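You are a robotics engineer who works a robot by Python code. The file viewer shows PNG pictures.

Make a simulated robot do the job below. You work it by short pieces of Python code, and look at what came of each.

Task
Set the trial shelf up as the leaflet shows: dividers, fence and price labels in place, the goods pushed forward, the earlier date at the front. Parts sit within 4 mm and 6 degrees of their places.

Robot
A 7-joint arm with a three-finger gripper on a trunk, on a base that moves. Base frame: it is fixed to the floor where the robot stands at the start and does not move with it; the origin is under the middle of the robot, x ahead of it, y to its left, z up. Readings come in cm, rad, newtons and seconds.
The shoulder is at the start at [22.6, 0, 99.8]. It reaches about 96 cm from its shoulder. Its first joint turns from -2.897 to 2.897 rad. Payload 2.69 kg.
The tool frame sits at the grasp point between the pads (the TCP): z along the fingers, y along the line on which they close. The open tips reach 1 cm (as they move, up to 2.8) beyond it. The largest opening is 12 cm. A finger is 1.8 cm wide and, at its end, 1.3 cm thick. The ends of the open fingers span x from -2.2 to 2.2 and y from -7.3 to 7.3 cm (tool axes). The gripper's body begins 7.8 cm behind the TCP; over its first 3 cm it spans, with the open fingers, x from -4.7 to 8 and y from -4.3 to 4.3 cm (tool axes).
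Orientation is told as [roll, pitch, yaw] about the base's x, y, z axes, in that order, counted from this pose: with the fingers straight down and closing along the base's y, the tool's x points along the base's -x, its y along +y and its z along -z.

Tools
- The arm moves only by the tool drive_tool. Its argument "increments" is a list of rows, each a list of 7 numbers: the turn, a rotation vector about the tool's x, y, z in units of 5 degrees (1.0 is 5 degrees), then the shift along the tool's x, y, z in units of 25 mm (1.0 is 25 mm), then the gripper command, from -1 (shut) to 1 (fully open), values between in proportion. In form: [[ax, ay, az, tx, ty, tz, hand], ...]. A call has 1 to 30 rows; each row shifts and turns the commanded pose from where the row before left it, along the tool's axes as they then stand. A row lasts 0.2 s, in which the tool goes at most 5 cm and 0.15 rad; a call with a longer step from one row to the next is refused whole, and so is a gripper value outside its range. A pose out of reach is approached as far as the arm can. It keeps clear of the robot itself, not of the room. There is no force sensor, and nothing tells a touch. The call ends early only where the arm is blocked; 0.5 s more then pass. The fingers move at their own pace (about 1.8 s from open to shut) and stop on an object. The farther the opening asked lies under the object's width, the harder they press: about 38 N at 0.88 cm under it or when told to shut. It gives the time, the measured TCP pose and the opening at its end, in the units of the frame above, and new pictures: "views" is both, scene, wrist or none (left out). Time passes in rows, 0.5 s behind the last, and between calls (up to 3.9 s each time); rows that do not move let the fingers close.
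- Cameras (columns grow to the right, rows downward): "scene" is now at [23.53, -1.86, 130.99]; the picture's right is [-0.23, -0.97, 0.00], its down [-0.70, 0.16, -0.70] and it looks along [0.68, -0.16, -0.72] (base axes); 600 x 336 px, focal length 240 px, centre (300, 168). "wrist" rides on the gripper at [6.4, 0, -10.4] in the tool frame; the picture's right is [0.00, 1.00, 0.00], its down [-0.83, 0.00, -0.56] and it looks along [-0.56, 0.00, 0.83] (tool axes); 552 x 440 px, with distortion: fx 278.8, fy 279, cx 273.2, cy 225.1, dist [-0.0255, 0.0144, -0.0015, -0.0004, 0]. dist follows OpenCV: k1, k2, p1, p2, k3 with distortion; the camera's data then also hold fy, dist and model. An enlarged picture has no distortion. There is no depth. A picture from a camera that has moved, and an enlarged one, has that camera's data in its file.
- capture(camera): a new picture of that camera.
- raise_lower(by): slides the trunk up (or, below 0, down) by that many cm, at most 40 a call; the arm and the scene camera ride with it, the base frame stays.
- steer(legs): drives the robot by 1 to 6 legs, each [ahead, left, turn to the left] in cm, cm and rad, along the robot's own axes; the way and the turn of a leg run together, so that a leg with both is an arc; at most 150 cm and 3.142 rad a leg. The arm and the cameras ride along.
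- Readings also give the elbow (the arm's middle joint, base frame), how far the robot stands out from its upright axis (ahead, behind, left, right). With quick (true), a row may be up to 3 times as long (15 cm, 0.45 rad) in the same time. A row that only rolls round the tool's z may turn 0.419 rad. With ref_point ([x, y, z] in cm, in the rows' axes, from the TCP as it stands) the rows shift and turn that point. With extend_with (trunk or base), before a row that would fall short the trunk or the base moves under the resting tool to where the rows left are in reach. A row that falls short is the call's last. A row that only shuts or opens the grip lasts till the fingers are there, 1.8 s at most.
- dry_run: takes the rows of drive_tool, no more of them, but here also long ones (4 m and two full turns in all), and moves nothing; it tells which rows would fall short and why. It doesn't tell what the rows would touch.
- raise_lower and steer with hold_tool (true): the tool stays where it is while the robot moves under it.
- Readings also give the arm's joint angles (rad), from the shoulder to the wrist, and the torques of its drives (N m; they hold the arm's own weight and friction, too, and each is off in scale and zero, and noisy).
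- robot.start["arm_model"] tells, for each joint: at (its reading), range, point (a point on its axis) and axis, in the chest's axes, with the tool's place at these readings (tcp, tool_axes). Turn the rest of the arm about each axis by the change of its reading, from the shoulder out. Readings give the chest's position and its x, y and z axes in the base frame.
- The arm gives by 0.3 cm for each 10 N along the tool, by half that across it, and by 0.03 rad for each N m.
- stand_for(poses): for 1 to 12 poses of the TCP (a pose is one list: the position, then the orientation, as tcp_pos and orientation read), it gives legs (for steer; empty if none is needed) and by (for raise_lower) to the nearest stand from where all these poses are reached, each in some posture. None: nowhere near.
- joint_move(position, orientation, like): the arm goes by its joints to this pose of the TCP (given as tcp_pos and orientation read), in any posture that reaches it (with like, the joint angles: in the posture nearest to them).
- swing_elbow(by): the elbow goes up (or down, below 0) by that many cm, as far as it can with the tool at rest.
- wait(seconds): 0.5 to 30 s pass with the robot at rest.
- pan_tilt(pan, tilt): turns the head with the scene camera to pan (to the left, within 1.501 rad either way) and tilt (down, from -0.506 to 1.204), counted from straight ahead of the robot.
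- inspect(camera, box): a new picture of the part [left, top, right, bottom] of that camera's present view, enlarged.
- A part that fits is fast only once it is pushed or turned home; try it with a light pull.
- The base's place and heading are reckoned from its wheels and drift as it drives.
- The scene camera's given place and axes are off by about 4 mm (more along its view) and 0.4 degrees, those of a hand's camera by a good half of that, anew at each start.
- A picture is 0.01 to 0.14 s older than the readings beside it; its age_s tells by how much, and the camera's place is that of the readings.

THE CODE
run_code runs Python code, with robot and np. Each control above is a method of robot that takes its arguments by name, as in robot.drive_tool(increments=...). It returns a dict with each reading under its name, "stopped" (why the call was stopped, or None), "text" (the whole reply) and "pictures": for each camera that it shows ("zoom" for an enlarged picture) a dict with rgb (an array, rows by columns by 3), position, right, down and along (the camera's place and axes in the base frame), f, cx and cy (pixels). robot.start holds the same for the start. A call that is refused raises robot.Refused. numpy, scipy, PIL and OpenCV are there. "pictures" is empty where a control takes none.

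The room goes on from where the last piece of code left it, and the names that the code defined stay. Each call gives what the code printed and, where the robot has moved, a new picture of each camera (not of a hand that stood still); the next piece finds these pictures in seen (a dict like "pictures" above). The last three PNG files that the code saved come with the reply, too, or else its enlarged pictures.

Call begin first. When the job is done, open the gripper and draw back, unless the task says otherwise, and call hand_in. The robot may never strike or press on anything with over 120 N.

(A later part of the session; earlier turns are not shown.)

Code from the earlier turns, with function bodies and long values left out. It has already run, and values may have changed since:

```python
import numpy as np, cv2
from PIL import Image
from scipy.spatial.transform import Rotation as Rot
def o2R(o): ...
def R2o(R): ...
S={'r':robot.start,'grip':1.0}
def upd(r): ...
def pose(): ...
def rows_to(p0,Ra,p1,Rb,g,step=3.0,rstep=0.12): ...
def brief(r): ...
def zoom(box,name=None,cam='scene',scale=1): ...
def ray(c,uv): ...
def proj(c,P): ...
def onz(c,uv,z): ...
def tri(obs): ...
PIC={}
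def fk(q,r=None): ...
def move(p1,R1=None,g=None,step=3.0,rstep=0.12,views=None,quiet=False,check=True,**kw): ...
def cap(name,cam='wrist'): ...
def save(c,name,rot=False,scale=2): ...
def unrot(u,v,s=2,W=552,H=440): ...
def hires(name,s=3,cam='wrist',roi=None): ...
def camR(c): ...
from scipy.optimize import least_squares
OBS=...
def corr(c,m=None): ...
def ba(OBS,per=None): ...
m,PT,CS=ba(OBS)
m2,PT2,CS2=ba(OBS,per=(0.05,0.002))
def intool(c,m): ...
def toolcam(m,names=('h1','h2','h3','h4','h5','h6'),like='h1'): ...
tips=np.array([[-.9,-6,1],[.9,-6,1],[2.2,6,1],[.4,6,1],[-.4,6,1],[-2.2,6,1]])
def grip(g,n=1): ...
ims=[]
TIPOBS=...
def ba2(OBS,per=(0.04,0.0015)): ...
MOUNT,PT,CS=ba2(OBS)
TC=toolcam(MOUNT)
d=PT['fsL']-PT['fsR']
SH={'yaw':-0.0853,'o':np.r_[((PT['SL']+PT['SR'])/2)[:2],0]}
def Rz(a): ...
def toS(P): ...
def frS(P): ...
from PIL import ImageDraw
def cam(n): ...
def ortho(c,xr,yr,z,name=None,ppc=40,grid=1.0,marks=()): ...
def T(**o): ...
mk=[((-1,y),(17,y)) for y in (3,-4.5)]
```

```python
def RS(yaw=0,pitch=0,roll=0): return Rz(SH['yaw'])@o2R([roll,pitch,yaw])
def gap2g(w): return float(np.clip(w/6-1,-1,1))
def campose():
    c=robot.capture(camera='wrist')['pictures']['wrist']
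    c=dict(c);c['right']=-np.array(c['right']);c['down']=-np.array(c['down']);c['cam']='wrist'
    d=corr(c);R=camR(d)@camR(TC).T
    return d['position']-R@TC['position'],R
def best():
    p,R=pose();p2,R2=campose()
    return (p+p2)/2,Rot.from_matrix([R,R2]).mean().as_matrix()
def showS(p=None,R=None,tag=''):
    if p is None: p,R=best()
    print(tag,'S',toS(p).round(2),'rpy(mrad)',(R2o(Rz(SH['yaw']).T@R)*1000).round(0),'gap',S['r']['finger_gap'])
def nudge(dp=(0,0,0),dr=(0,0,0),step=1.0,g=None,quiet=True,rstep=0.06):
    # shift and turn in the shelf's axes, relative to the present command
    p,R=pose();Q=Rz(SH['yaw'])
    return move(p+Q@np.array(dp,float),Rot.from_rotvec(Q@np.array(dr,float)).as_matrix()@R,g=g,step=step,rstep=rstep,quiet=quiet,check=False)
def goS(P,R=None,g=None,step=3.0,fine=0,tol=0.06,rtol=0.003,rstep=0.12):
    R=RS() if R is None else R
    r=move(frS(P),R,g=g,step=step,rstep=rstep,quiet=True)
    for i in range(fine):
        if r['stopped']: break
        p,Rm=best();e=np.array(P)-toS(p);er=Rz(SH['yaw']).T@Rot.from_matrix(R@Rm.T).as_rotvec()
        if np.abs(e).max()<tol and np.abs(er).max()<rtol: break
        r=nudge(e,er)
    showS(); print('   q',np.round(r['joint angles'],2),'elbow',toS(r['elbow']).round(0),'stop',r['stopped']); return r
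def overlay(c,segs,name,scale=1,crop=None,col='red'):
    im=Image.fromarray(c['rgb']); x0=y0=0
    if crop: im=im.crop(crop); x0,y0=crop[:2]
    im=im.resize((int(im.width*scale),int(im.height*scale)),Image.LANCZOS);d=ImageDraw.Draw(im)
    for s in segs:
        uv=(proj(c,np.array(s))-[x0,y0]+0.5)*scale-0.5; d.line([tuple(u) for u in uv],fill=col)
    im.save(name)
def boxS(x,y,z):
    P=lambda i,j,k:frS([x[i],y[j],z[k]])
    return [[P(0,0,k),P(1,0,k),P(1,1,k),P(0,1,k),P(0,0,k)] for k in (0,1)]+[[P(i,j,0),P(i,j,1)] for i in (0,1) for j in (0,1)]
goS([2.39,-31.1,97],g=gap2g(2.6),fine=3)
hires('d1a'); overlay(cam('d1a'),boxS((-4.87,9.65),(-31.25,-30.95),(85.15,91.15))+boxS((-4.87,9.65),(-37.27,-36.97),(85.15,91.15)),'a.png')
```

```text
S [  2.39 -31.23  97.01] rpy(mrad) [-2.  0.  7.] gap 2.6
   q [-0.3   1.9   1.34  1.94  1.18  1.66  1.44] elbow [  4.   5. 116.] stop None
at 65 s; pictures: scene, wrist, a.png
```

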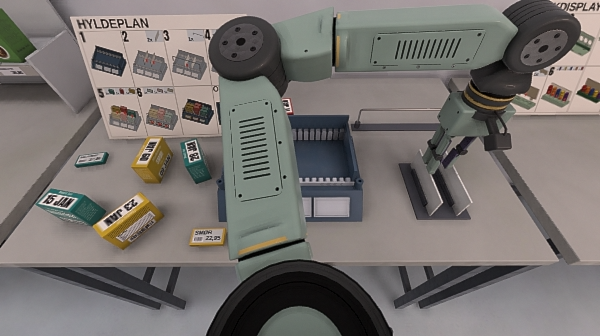

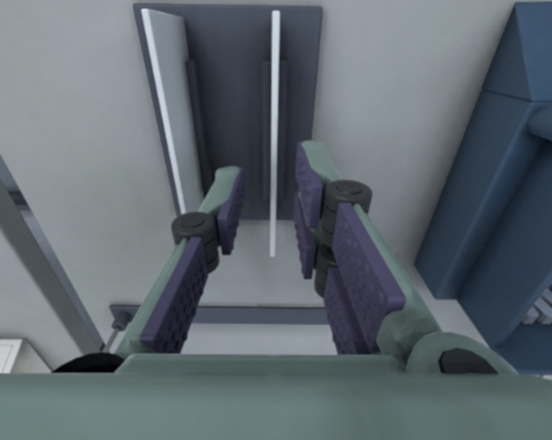

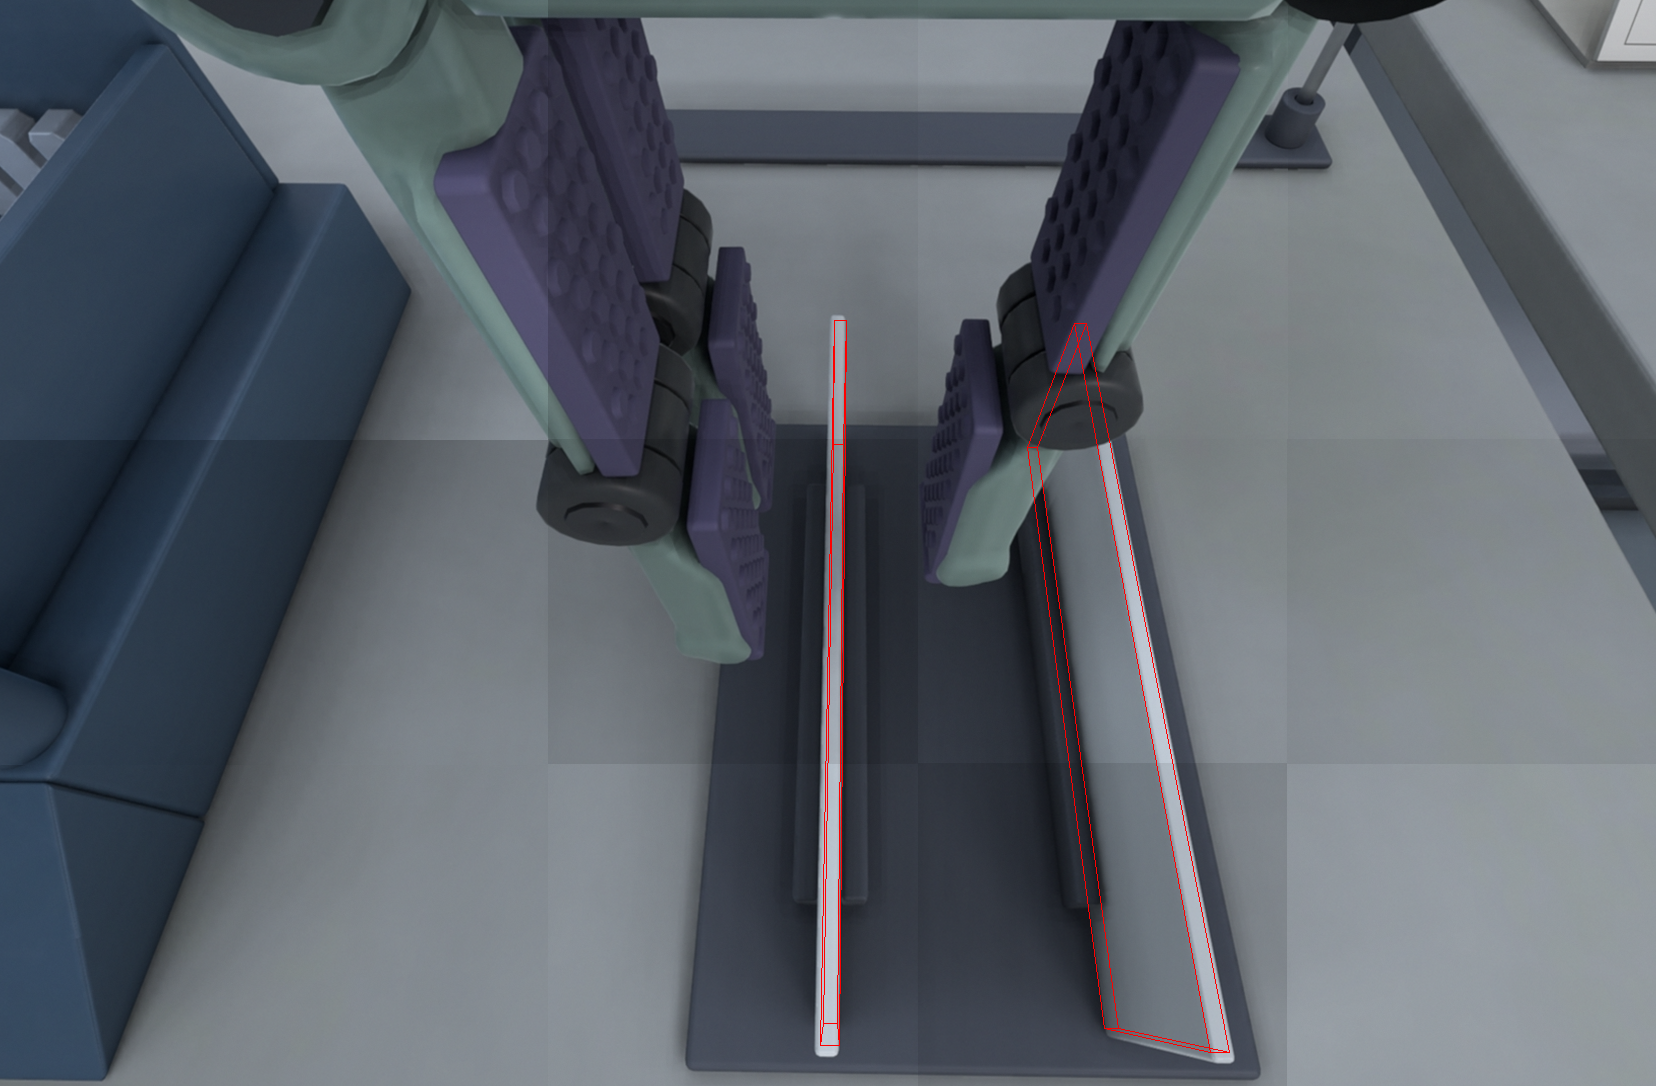

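```python
def both():
    p,R=pose();showS(p,R,'  read');p,R=campose();showS(p,R,'  cam ')
both()
for dp,dr in [((0,0,0),(0,0,0)),((0,0,0),(0,0,0)),((0,0.1,0),(0,0,0)),((0,0.1,0),(0,0,0)),((0,0,0),(0,0,-0.005)),((0,0,0),(0,0,-0.005)),((0,-0.1,0),(0,0,0)),((0,0,0),(0,0,0.005))]:
    r=nudge(dp,dr);print(dp,dr,r['joint angles']);both()
```

```text
read S [  2.43 -31.23  96.91] rpy(mrad) [-2.  1.  6.] gap 2.6
  cam  S [  2.34 -31.24  97.11] rpy(mrad) [-2. -1.  7.] gap 2.6
(0, 0, 0) (0, 0, 0) [-0.304, 1.902, 1.337, 1.937, 1.176, 1.658, 1.44]
  read S [  2.43 -31.23  96.92] rpy(mrad) [-2.  0.  8.] gap 2.6
  cam  S [  2.34 -31.22  97.12] rpy(mrad) [-3. -1.  7.] gap 2.6
(0, 0, 0) (0, 0, 0) [-0.304, 1.902, 1.335, 1.937, 1.176, 1.658, 1.44]
  read S [  2.42 -31.22  96.91] rpy(mrad) [-2.  1.  6.] gap 2.6
  cam  S [  2.34 -31.22  97.11] rpy(mrad) [-3. -1.  6.] gap 2.6
(0, 0.1, 0) (0, 0, 0) [-0.307, 1.902, 1.335, 1.939, 1.175, 1.658, 1.44]
  read S [  2.41 -31.16  97.08] rpy(mrad) [-2.  0.  6.] gap 2.6
  cam  S [  2.34 -31.14  96.98] rpy(mrad) [-2. -0.  7.] gap 2.6
(0, 0.1, 0) (0, 0, 0) [-0.311, 1.902, 1.333, 1.941, 1.175, 1.658, 1.442]
  read S [  2.38 -31.08  97.01] rpy(mrad) [-2.  0.  6.] gap 2.6
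  cam  S [  2.3  -30.94  96.92] rpy(mrad) [-3. -0.  8.] gap 2.6
(0, 0, 0) (0, 0, -0.005) [-0.311, 1.901, 1.333, 1.941, 1.176, 1.658, 1.45]
  read S [  2.38 -31.08  97.  ] rpy(mrad) [-2.  3. -2.] gap 2.6
  cam  S [  2.47 -30.91  96.99] rpy(mrad) [-2.  1. -1.] gap 2.6
(0, 0, 0) (0, 0, -0.005) [-0.311, 1.901, 1.333, 1.941, 1.176, 1.658, 1.45]
  read S [  2.37 -31.1   97.01] rpy(mrad) [-2.  3. -2.] gap 2.6
  cam  S [  2.47 -30.92  97.  ] rpy(mrad) [-2.  1. -1.] gap 2.6
(0, -0.1, 0) (0, 0, 0) [-0.307, 1.902, 1.332, 1.937, 1.175, 1.66, 1.449]
  read S [  2.48 -31.1   97.14] rpy(mrad) [-2.  3. -2.] gap 2.6
  cam  S [  2.37 -31.09  97.15] rpy(mrad) [-1.  1. -3.] gap 2.6
(0, 0, 0) (0, 0, 0.005) [-0.307, 1.902, 1.332, 1.937, 1.175, 1.66, 1.449]
  read S [  2.48 -31.09  97.14] rpy(mrad) [-2.  3. -2.] gap 2.6
  cam  S [  2.37 -31.07  97.15] rpy(mrad) [-1.  0. -3.] gap 2.6
at 69 s; pictures: scene, wrist
```

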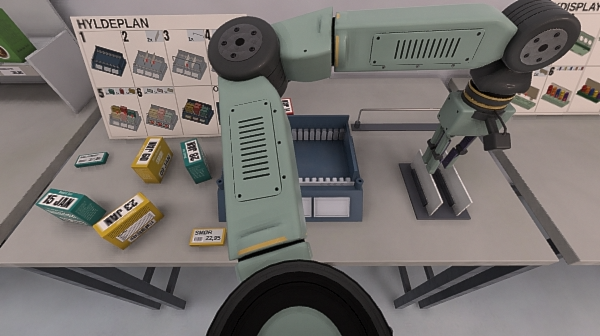

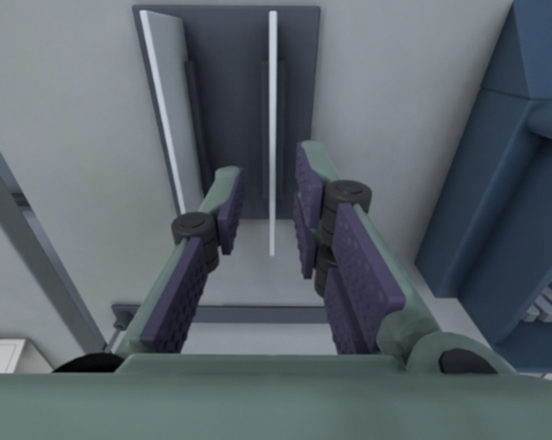

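```python
CMD={}
CMD['p'],CMD['R']=best()
def blend(k):
    p,R=best()
    CMD['p']=CMD['p']+k*(p-CMD['p']); CMD['R']=Rot.from_rotvec(k*Rot.from_matrix(R@CMD['R'].T).as_rotvec()).as_matrix()@CMD['R']
def resync(): blend(1.0)
def move(p1,R1=None,g=None,step=3.0,rstep=0.12,quiet=False,check=True,k=0.3,**kw):
    p,R=CMD['p'],CMD['R']
    if R1 is None: R1=R
    if g is not None: S['grip']=g
    p1=np.array(p1,float)
    rows=rows_to(p,R,p1,R1,S['grip'],step,rstep)
    if check:
        t=robot.dry_run(increments=rows_to(p,R,p1,R1,S['grip'],max(step,np.linalg.norm(p1-p)/29),max(rstep,0.11)))['text']
        if 'every row is in reach' not in t:
            print('DRY:',t); raise RuntimeError('not in reach')
    for i in range(0,len(rows),30):
        r=upd(robot.drive_tool(increments=rows[i:i+30],**kw))
        if r['stopped']:
            print('STOPPED',r['stopped']); resync(); return r
    CMD['p'],CMD['R']=p1,R1
    if k: blend(k)
    if not quiet: brief(r)
    return r
def nudge(dp=(0,0,0),dr=(0,0,0),step=1.0,g=None,rstep=0.06,show=True,about=None):
    Q=Rz(SH['yaw']);dR=Rot.from_rotvec(Q@np.array(dr,float)).as_matrix()
    p=CMD['p']
    if about is not None: a=frS(about);p=a+dR@(p-a)
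    r=move(p+Q@np.array(dp,float),dR@CMD['R'],g=g,step=step,rstep=rstep,quiet=True,check=False,k=0)
    if show: showS(); print('     cmd',toS(CMD['p']).round(2),'tq',r['joint torques'])
    return r
def goS(P,R=None,g=None,step=3.0,rstep=0.12,k=0.3,check=True):
    R=RS() if R is None else R
    r=move(frS(P),R,g=g,step=step,rstep=rstep,quiet=True,k=k,check=check)
    showS(); print('   q',np.round(r['joint angles'],2),'elbow',toS(r['elbow']).round(0),'stop',r['stopped']); return r
CMD['R']=RS()
goS([2.39,-31.09,91.2],step=1.5)
grip(-1); grip(-1)
showS()
hires('d1b'); overlay(cam('d1b'),boxS((-4.87,9.65),(-31.25,-30.95),(85.15,91.15)),'a.png')
```

```text
S [  2.35 -31.22  91.07] rpy(mrad) [-1.  1. -2.] gap 2.6
   q [-0.3   1.83  1.44  2.    1.28  1.58  1.42] elbow [  4.   5. 113.] stop None
t 70.9 tcp [60.69, -52.42, 90.98] o [0.003, 0.002, -0.089] gap 0.35 stop None elbow [65.92, -16.36, 113.23] q [-0.304, 1.834, 1.438, 2.002, 1.276, 1.581, 1.422]
t 71.2 tcp [60.69, -52.42, 91.0] o [0.003, 0.002, -0.089] gap 0.35 stop None elbow [65.92, -16.36, 113.23] q [-0.305, 1.834, 1.438, 2.002, 1.274, 1.581, 1.422]
 S [  2.35 -31.18  91.07] rpy(mrad) [ 3.  1. -2.] gap 0.35
at 71 s; pictures: scene, wrist, a.png
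```

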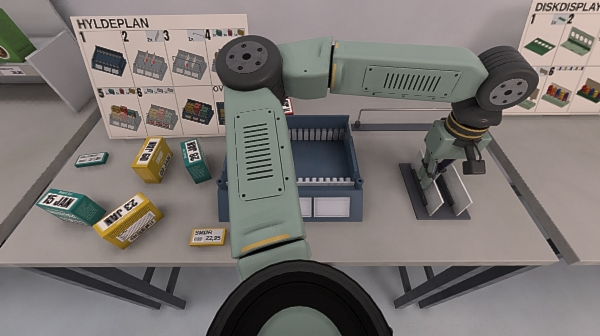

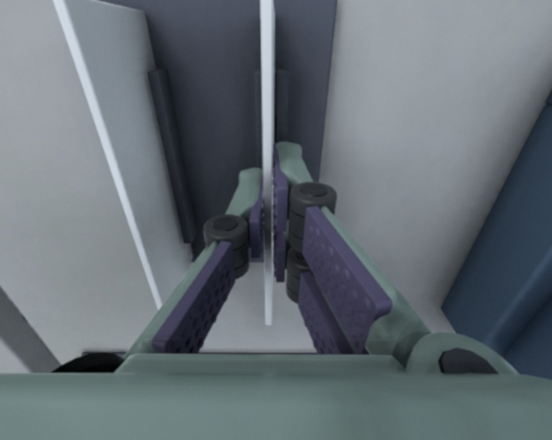

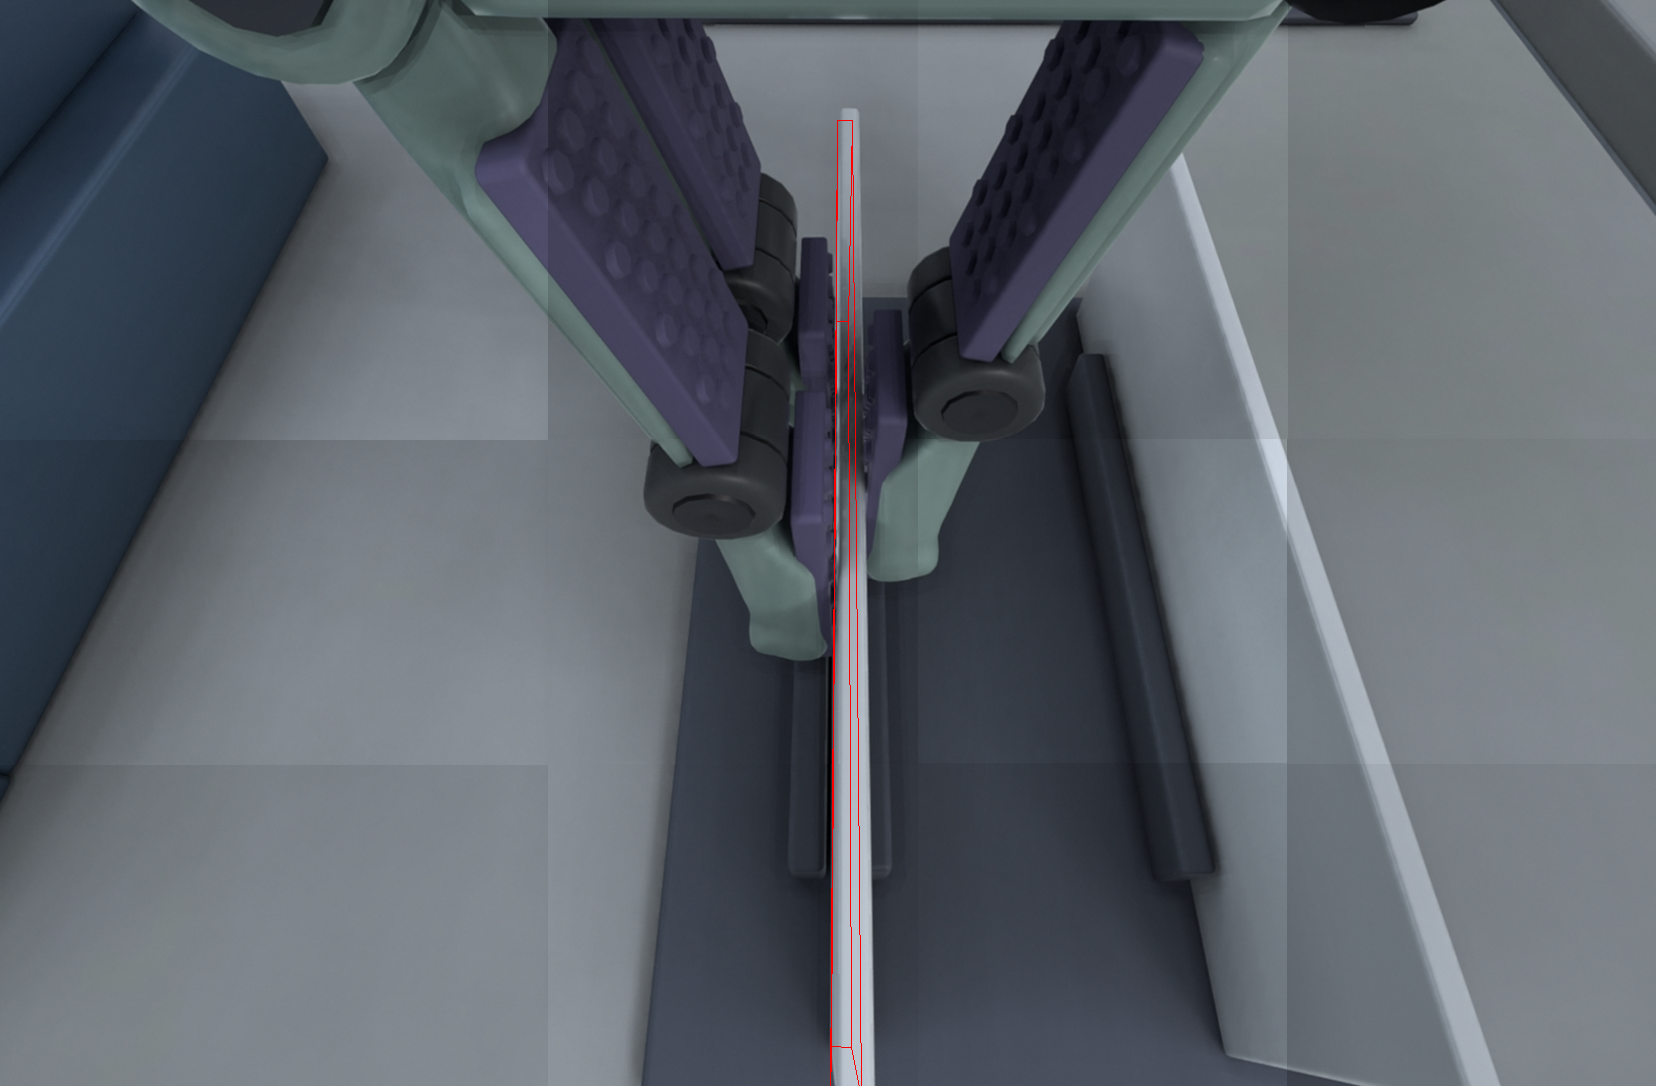

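```python
print('back top',T(d1a=(838,316),d1b=(850,108),h5=(785,329),h6=(726,814),h2=(1475,645)))
print('front top',T(d1a=(826,1055),h5=(764,836),w2=(149.5,18.5)))
print('front top 2',T(d1a=(1222,1061),h5=(1012,837),w2=(79,18)))
print('front bottom 2',T(d1a=(1110,1036),h5=(975,842),w2=(113,22)))
print('back bottom 2',T(d1b=(1078,310),h5=(947,414),h6=(941,824),h2=(1552,809)))
for z in (91.15,91.25): print(z,toS(onz(cam('d1a'),(826,1055),z)),toS(onz(cam('d1a'),(838,316),z)),toS(onz(cam('d1b'),(850,108),z)))
nudge((0,0,3),step=0.7)
goS([2.39,-31.1,105],step=2)
```

```text
back top (array([  9.67, -31.1 ,  91.3 ]), [[2.3, -0.5], [-5.0, 4.8], [-0.2, -0.9], [-0.1, 0.9], [3.0, -0.7]])
front top (array([ -4.95, -31.05,  90.78]), [[0.9, -4.9], [-1.5, 5.3], [-0.1, 0.8]])
front top 2 (array([ -4.94, -37.19,  90.68]), [[-7.4, -5.4], [1.2, 6.0], [-0.8, 0.9]])
front bottom 2 (array([ -4.97, -37.17,  84.59]), [[-2.3, -3.3], [0.3, 4.1], [-0.2, 0.6]])
back bottom 2 (array([  9.67, -36.94,  85.46]), [[0.2, 3.8], [-1.6, -0.0], [-1.0, -1.1], [4.6, 0.1]])
91.15 [ -4.99  -31.036  91.15 ] [  9.782 -31.038  91.15 ] [ 10.022 -31.196  91.15 ]
91.25 [ -4.983 -31.036  91.25 ] [  9.698 -31.039  91.25 ] [  9.887 -31.194  91.25 ]
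 S [  2.38 -31.16  94.06] rpy(mrad) [-1.  1. -3.] gap 0.35
     cmd [  2.38 -31.13  94.16] tq [-0.17, 22.64, -8.45, -3.1, -0.18, 0.11, -0.07]
 S [  2.37 -31.14 105.02] rpy(mrad) [-1.  0. -3.] gap 0.35
   q [-0.29  2.    1.22  1.81  1.06  1.77  1.49] elbow [  2.   4. 120.] stop None
at 74 s; pictures: scene, wrist
```

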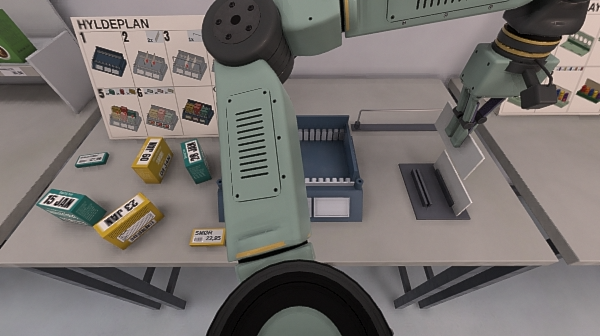

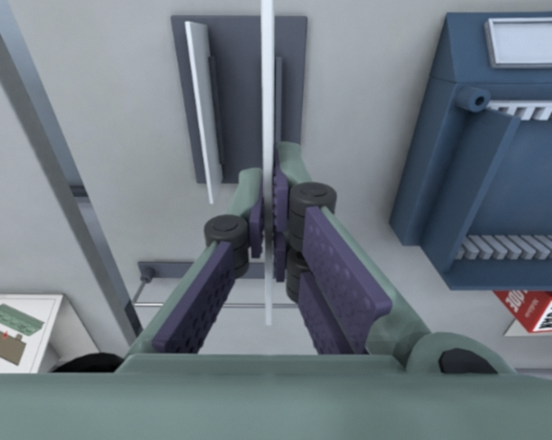

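```python
goS([7.85,-14,105.5])
goS([7.85,3.0,104])
goS([7.85,3.0,100.2],step=1.5)
def combS():
    s=[]
    for i in range(18):
        y=13.5-0.75-1.5*i
        for (x0,x1,z) in ((0.65,1.65,90.9),(14.45,15.45,92.8)):
            s.append([frS(p) for p in ([x0,y-.3,z],[x1,y-.3,z],[x1,y+.3,z],[x0,y+.3,z],[x0,y-.3,z])])
    return s
def toolcam_at(c):
    R=camR(c)@camR(TC).T; return c['position']-R@TC['position'],R
hires('d1c'); c=cam('d1c'); overlay(c,combS(),'a.png'); showS(*toolcam_at(c))
```

```text
S [  7.84 -14.11 105.41] rpy(mrad) [-3.  1. -3.] gap 0.35
   q [-0.75  1.92  1.1   1.92  1.06  1.85  1.81] elbow [ -3.  18. 117.] stop None
 S [  7.93   2.86 103.92] rpy(mrad) [-3.  0. -2.] gap 0.35
   q [-1.22  1.88  1.09  2.    1.07  1.84  2.21] elbow [-15.  29. 116.] stop None
 S [  7.84   2.98 100.09] rpy(mrad) [-2.  1. -3.] gap 0.35
   q [-1.24  1.84  1.16  2.07  1.13  1.78  2.2 ] elbow [-15.  29. 114.] stop None
 S [  7.78   3.02 100.07] rpy(mrad) [-3.  1. -2.] gap 0.35
at 78 s; pictures: scene, wrist, a.png
```

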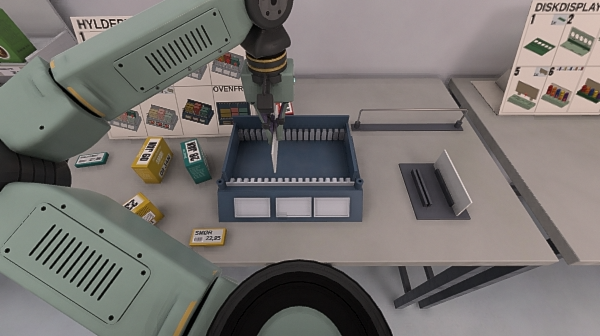

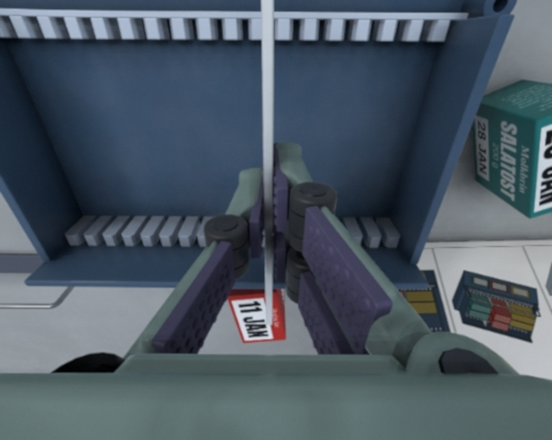

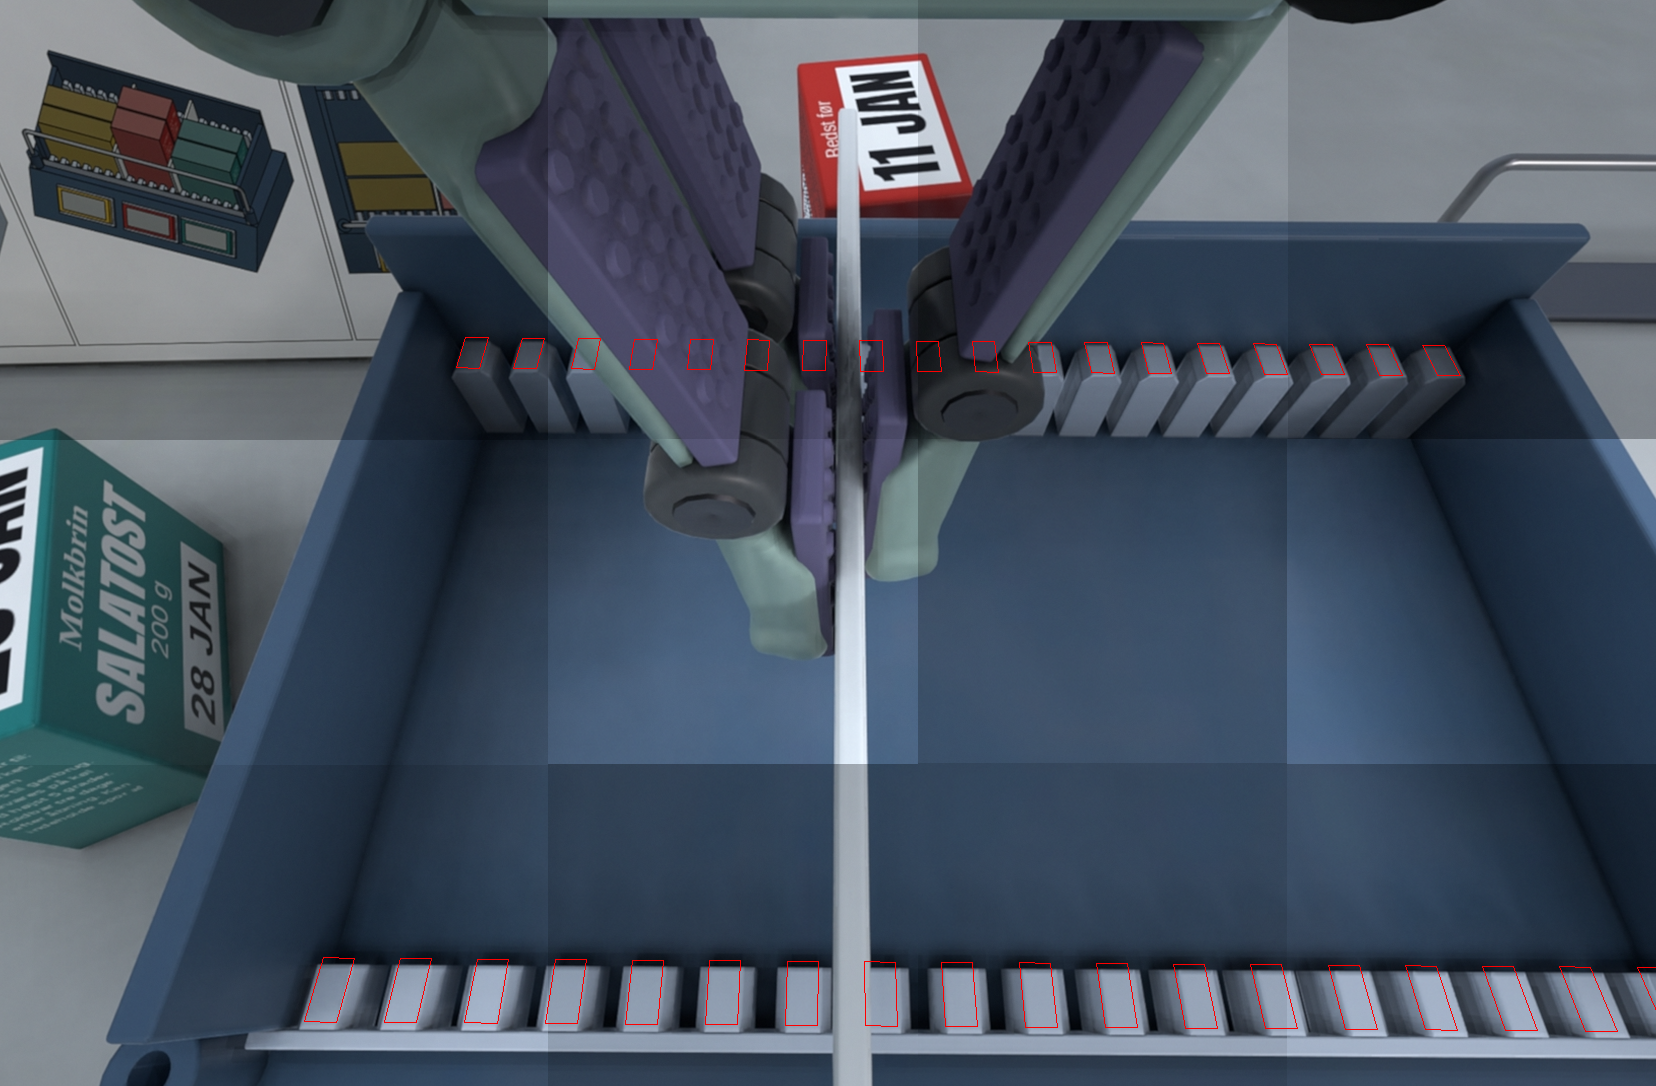

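```python
nudge((0,0,-2.9),step=0.5)
nudge((0.15,0,0))
hires('d1d'); c=cam('d1d'); overlay(c,combS(),'a.png'); showS(*toolcam_at(c))
z=zoom([245,110,315,200],'b.png',scale=2)
```

```text
S [ 7.85  3.01 97.35] rpy(mrad) [-2. -0. -3.] gap 0.35
     cmd [ 7.85  2.99 97.27] tq [-0.44, 20.95, -8.83, -3.14, -0.18, -0.07, 0.0]
 S [ 7.92  3.   97.29] rpy(mrad) [-4.  2. -5.] gap 0.35
     cmd [ 8.    2.99 97.27] tq [0.03, 20.73, -7.91, -3.15, 0.13, 0.17, -0.15]
 S [ 7.93  3.05 97.24] rpy(mrad) [-4.  2. -5.] gap 0.35
at 80 s; pictures: scene, wrist, a.png, b.png
```

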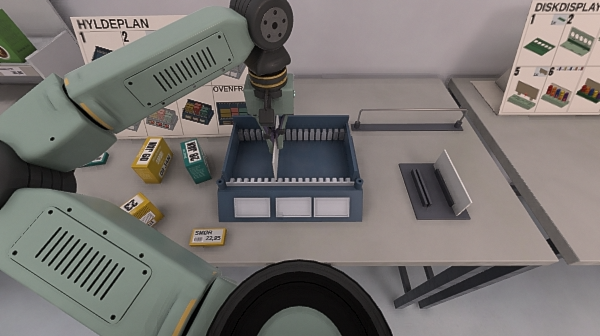

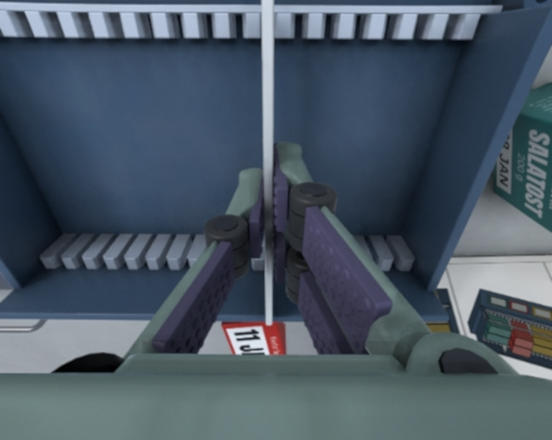

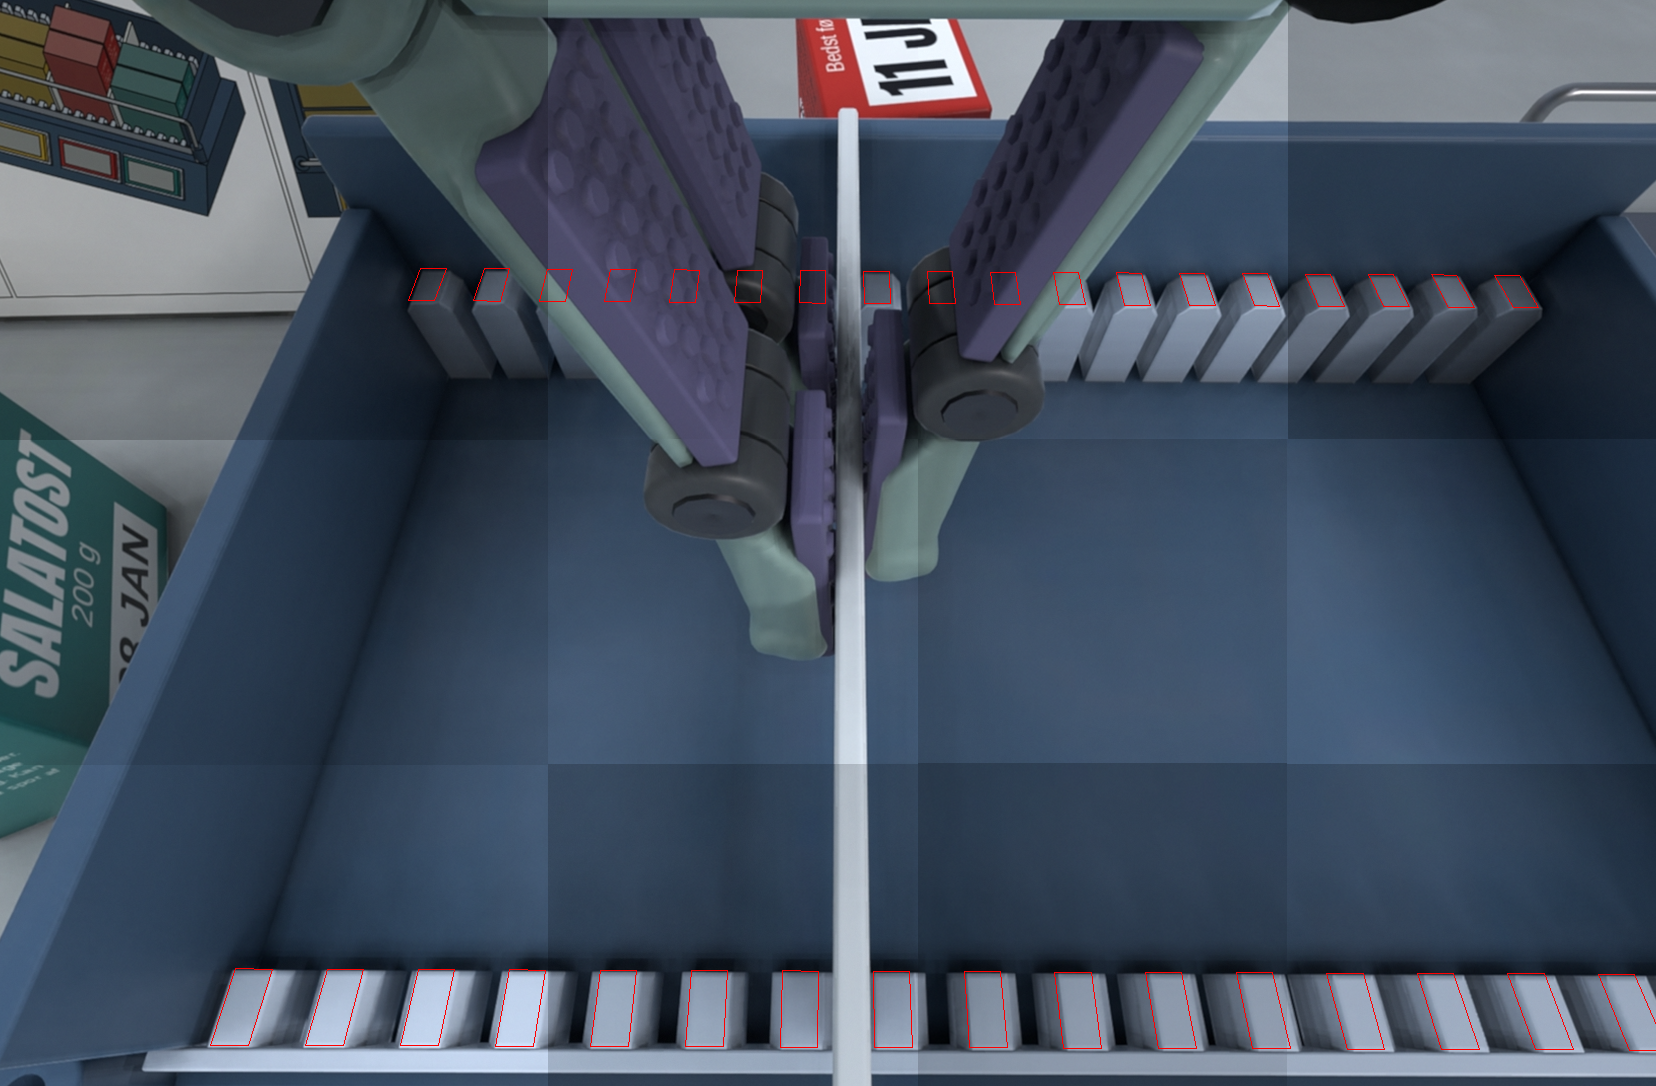

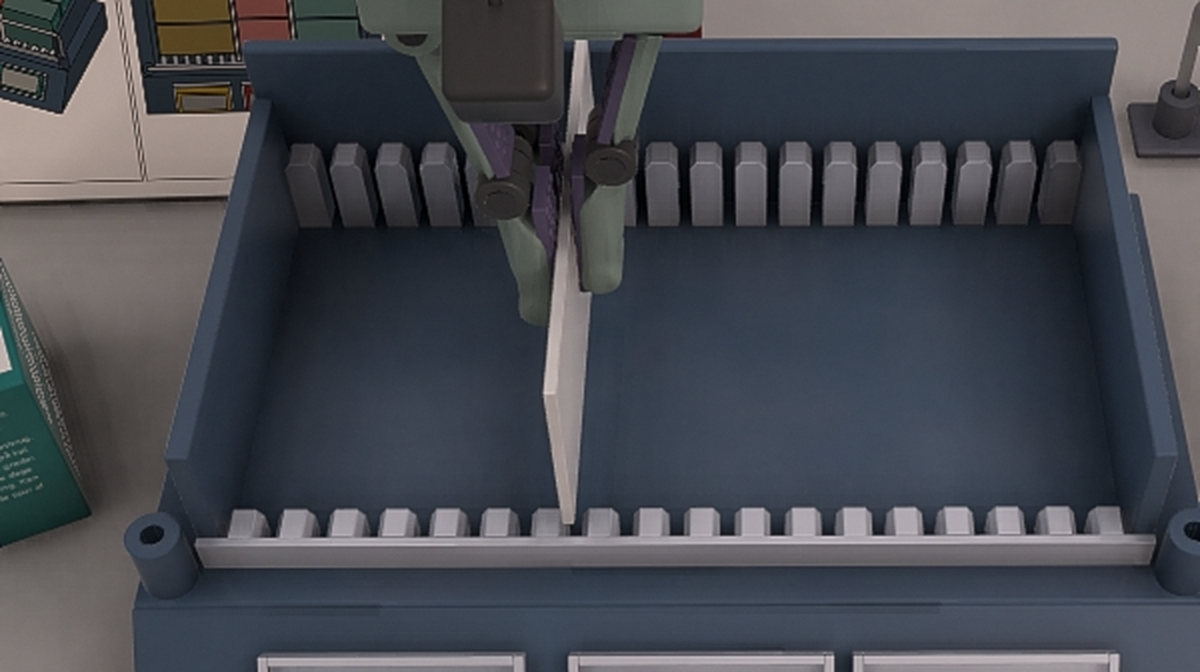

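```python
nudge((0.1,-0.02,0))
for i in range(3):
    nudge((0,0,-0.45),step=0.25)
z=zoom([245,110,315,200],'b.png',scale=2)
```

```text
S [ 8.06  3.08 97.32] rpy(mrad) [-1. -0. -3.] gap 0.35
     cmd [ 8.1   2.97 97.27] tq [0.43, 21.63, -8.1, -3.34, -0.13, 0.16, 0.05]
 S [ 8.1   3.06 96.81] rpy(mrad) [-2.  0. -3.] gap 0.35
     cmd [ 8.1   2.97 96.82] tq [-0.34, 20.54, -8.28, -3.15, -0.03, 0.01, -0.05]
 S [ 8.04  3.05 96.44] rpy(mrad) [-1.  0. -2.] gap 0.35
     cmd [ 8.1   2.97 96.37] tq [-0.47, 20.43, -8.68, -3.15, -0.06, -0.02, 0.0]
 S [ 7.98  3.05 95.91] rpy(mrad) [-1.  1. -3.] gap 0.35
     cmd [ 8.1   2.97 95.92] tq [0.22, 20.78, -8.09, -2.78, -0.12, 0.01, -0.03]
at 83 s; pictures: scene, wrist, b.png
```

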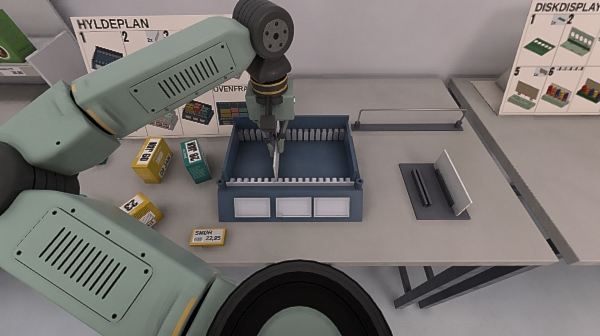

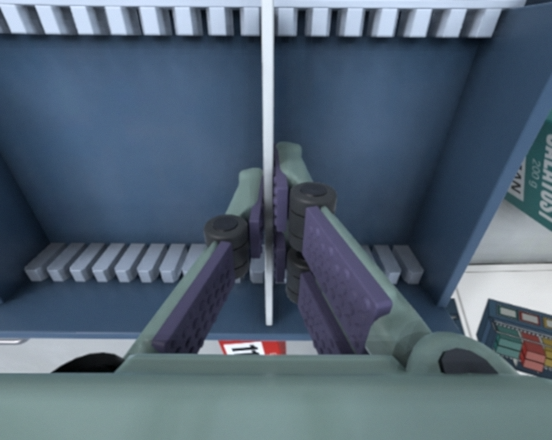

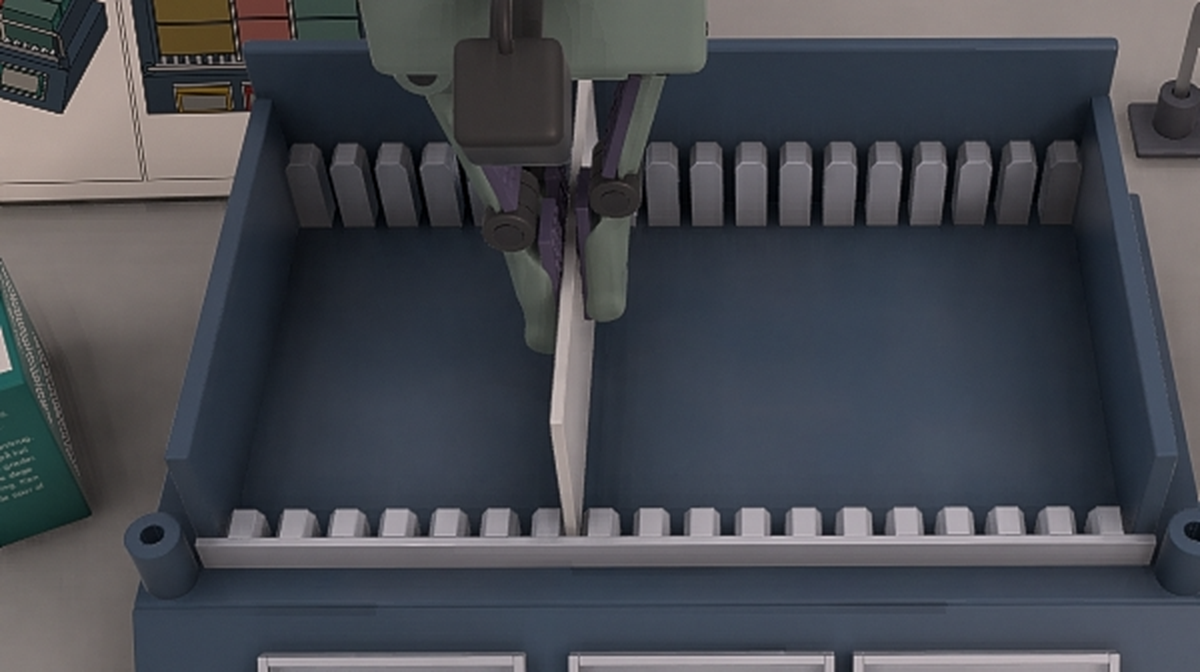

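```python
for i in range(4):
    nudge((0,0,-0.22),step=0.25)
```

```text
S [ 7.98  2.96 95.76] rpy(mrad) [-1.  1. -2.] gap 0.35
     cmd [ 8.1   2.97 95.7 ] tq [-0.15, 20.66, -8.5, -3.07, -0.09, 0.03, 0.05]
 S [ 8.03  3.05 95.51] rpy(mrad) [-2.  1. -2.] gap 0.35
     cmd [ 8.1   2.97 95.48] tq [0.23, 20.01, -7.54, -2.96, -0.2, 0.01, 0.0]
 S [ 8.03  3.05 95.51] rpy(mrad) [-2.  1. -2.] gap 0.35
     cmd [ 8.1   2.97 95.26] tq [0.28, 18.81, -6.67, -2.25, -0.14, 0.03, -0.02]
 S [ 8.03  3.05 95.5 ] rpy(mrad) [-2.  0. -2.] gap 0.35
     cmd [ 8.1   2.97 95.04] tq [0.85, 16.62, -4.26, -1.39, -0.13, 0.03, -0.03]
at 85 s; pictures: scene, wrist
```

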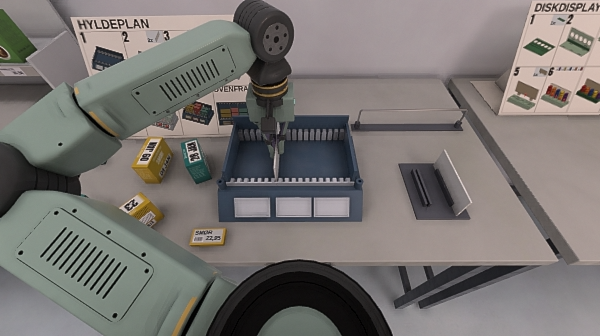

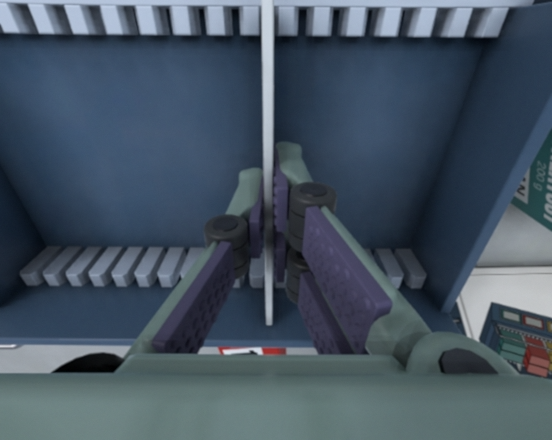

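```python
nudge((0,0,0.45),step=0.25)
nudge((0,0,0.15),step=0.25)
nudge((0,0,0.15),step=0.25)
```

```text
S [ 8.03  3.05 95.51] rpy(mrad) [-2.  1. -2.] gap 0.35
     cmd [ 8.1   2.97 95.49] tq [0.01, 20.72, -8.01, -2.87, -0.22, 0.07, 0.0]
 S [ 8.08  3.01 95.59] rpy(mrad) [-1.  1. -2.] gap 0.35
     cmd [ 8.1   2.97 95.64] tq [0.11, 20.9, -9.04, -3.67, -0.23, 0.11, 0.02]
 S [ 7.93  3.05 95.75] rpy(mrad) [-1.  0. -2.] gap 0.35
     cmd [ 8.1   2.97 95.79] tq [0.44, 21.76, -8.43, -3.22, -0.15, 0.07, 0.09]
at 87 s; pictures: scene, wrist
```

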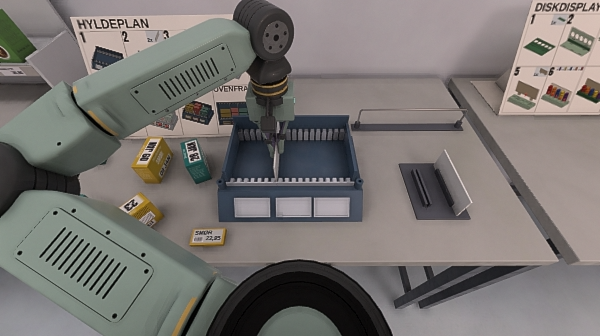

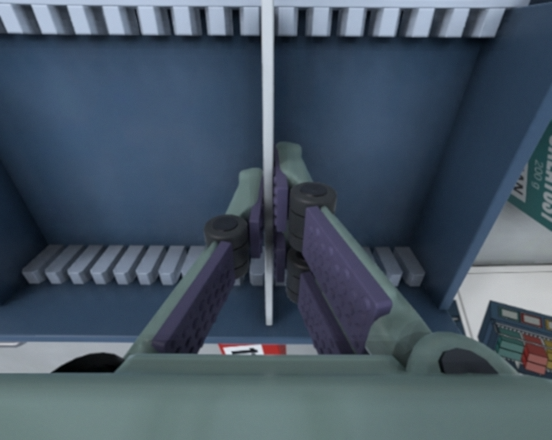

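```python
nudge((0,0,-1.0),step=0.25)
nudge((0,0,0.65),step=0.25)
grip(gap2g(2.6))
goS([8.05,3.0,104],step=2)
hires('d1e'); c=cam('d1e'); overlay(c,boxS((0.7,15.4),(2.82,3.18),(89.7,95.75)),'a.png')
goS([5,-20,105])
goS([2.35,-37.12,103])
goS([2.35,-37.12,97],step=2)
hires('d2a'); overlay(cam('d2a'),boxS((-4.97,9.67),(-37.3,-36.94),(85.2,91.25)),'b.png')
```

```text
S [ 7.94  3.02 95.48] rpy(mrad) [-2. -0. -2.] gap 0.35
     cmd [ 8.1   2.97 94.79] tq [1.01, 15.98, -2.94, -1.07, -0.16, -0.1, -0.01]
 S [ 7.94  3.02 95.49] rpy(mrad) [-2.  1. -2.] gap 0.35
     cmd [ 8.1   2.97 95.44] tq [-0.31, 20.54, -7.53, -2.37, -0.14, -0.03, -0.13]
t 89.2 tcp [69.34, -18.88, 95.38] o [-0.001, 0.001, -0.089] gap 2.62 stop None elbow [48.77, 9.9, 112.03] q [-1.243, 1.775, 1.241, 2.129, 1.216, 1.731, 2.189]
 S [  7.98   3.04 103.96] rpy(mrad) [-1.  1. -3.] gap 2.62
   q [-1.22  1.89  1.1   2.    1.07  1.84  2.22] elbow [-15.  28. 116.] stop None
 S [  5.15 -20.07 104.89] rpy(mrad) [5. 4. 8.] gap 2.62
   q [-0.64  2.02  1.17  1.94  1.    1.75  1.69] elbow [ -2.  15. 120.] stop None
 S [  2.41 -37.15 103.04] rpy(mrad) [5. 5. 7.] gap 2.62
   q [-0.11  1.98  1.32  1.69  1.12  1.76  1.45] elbow [  3.  -2. 118.] stop None
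 S [  2.43 -37.14  97.  ] rpy(mrad) [ 2.  3. -2.] gap 2.62
   q [-0.13  1.9   1.39  1.79  1.2   1.67  1.43] elbow [  5.  -2. 116.] stop None
at 96 s; pictures: scene, wrist, a.png, b.png
```

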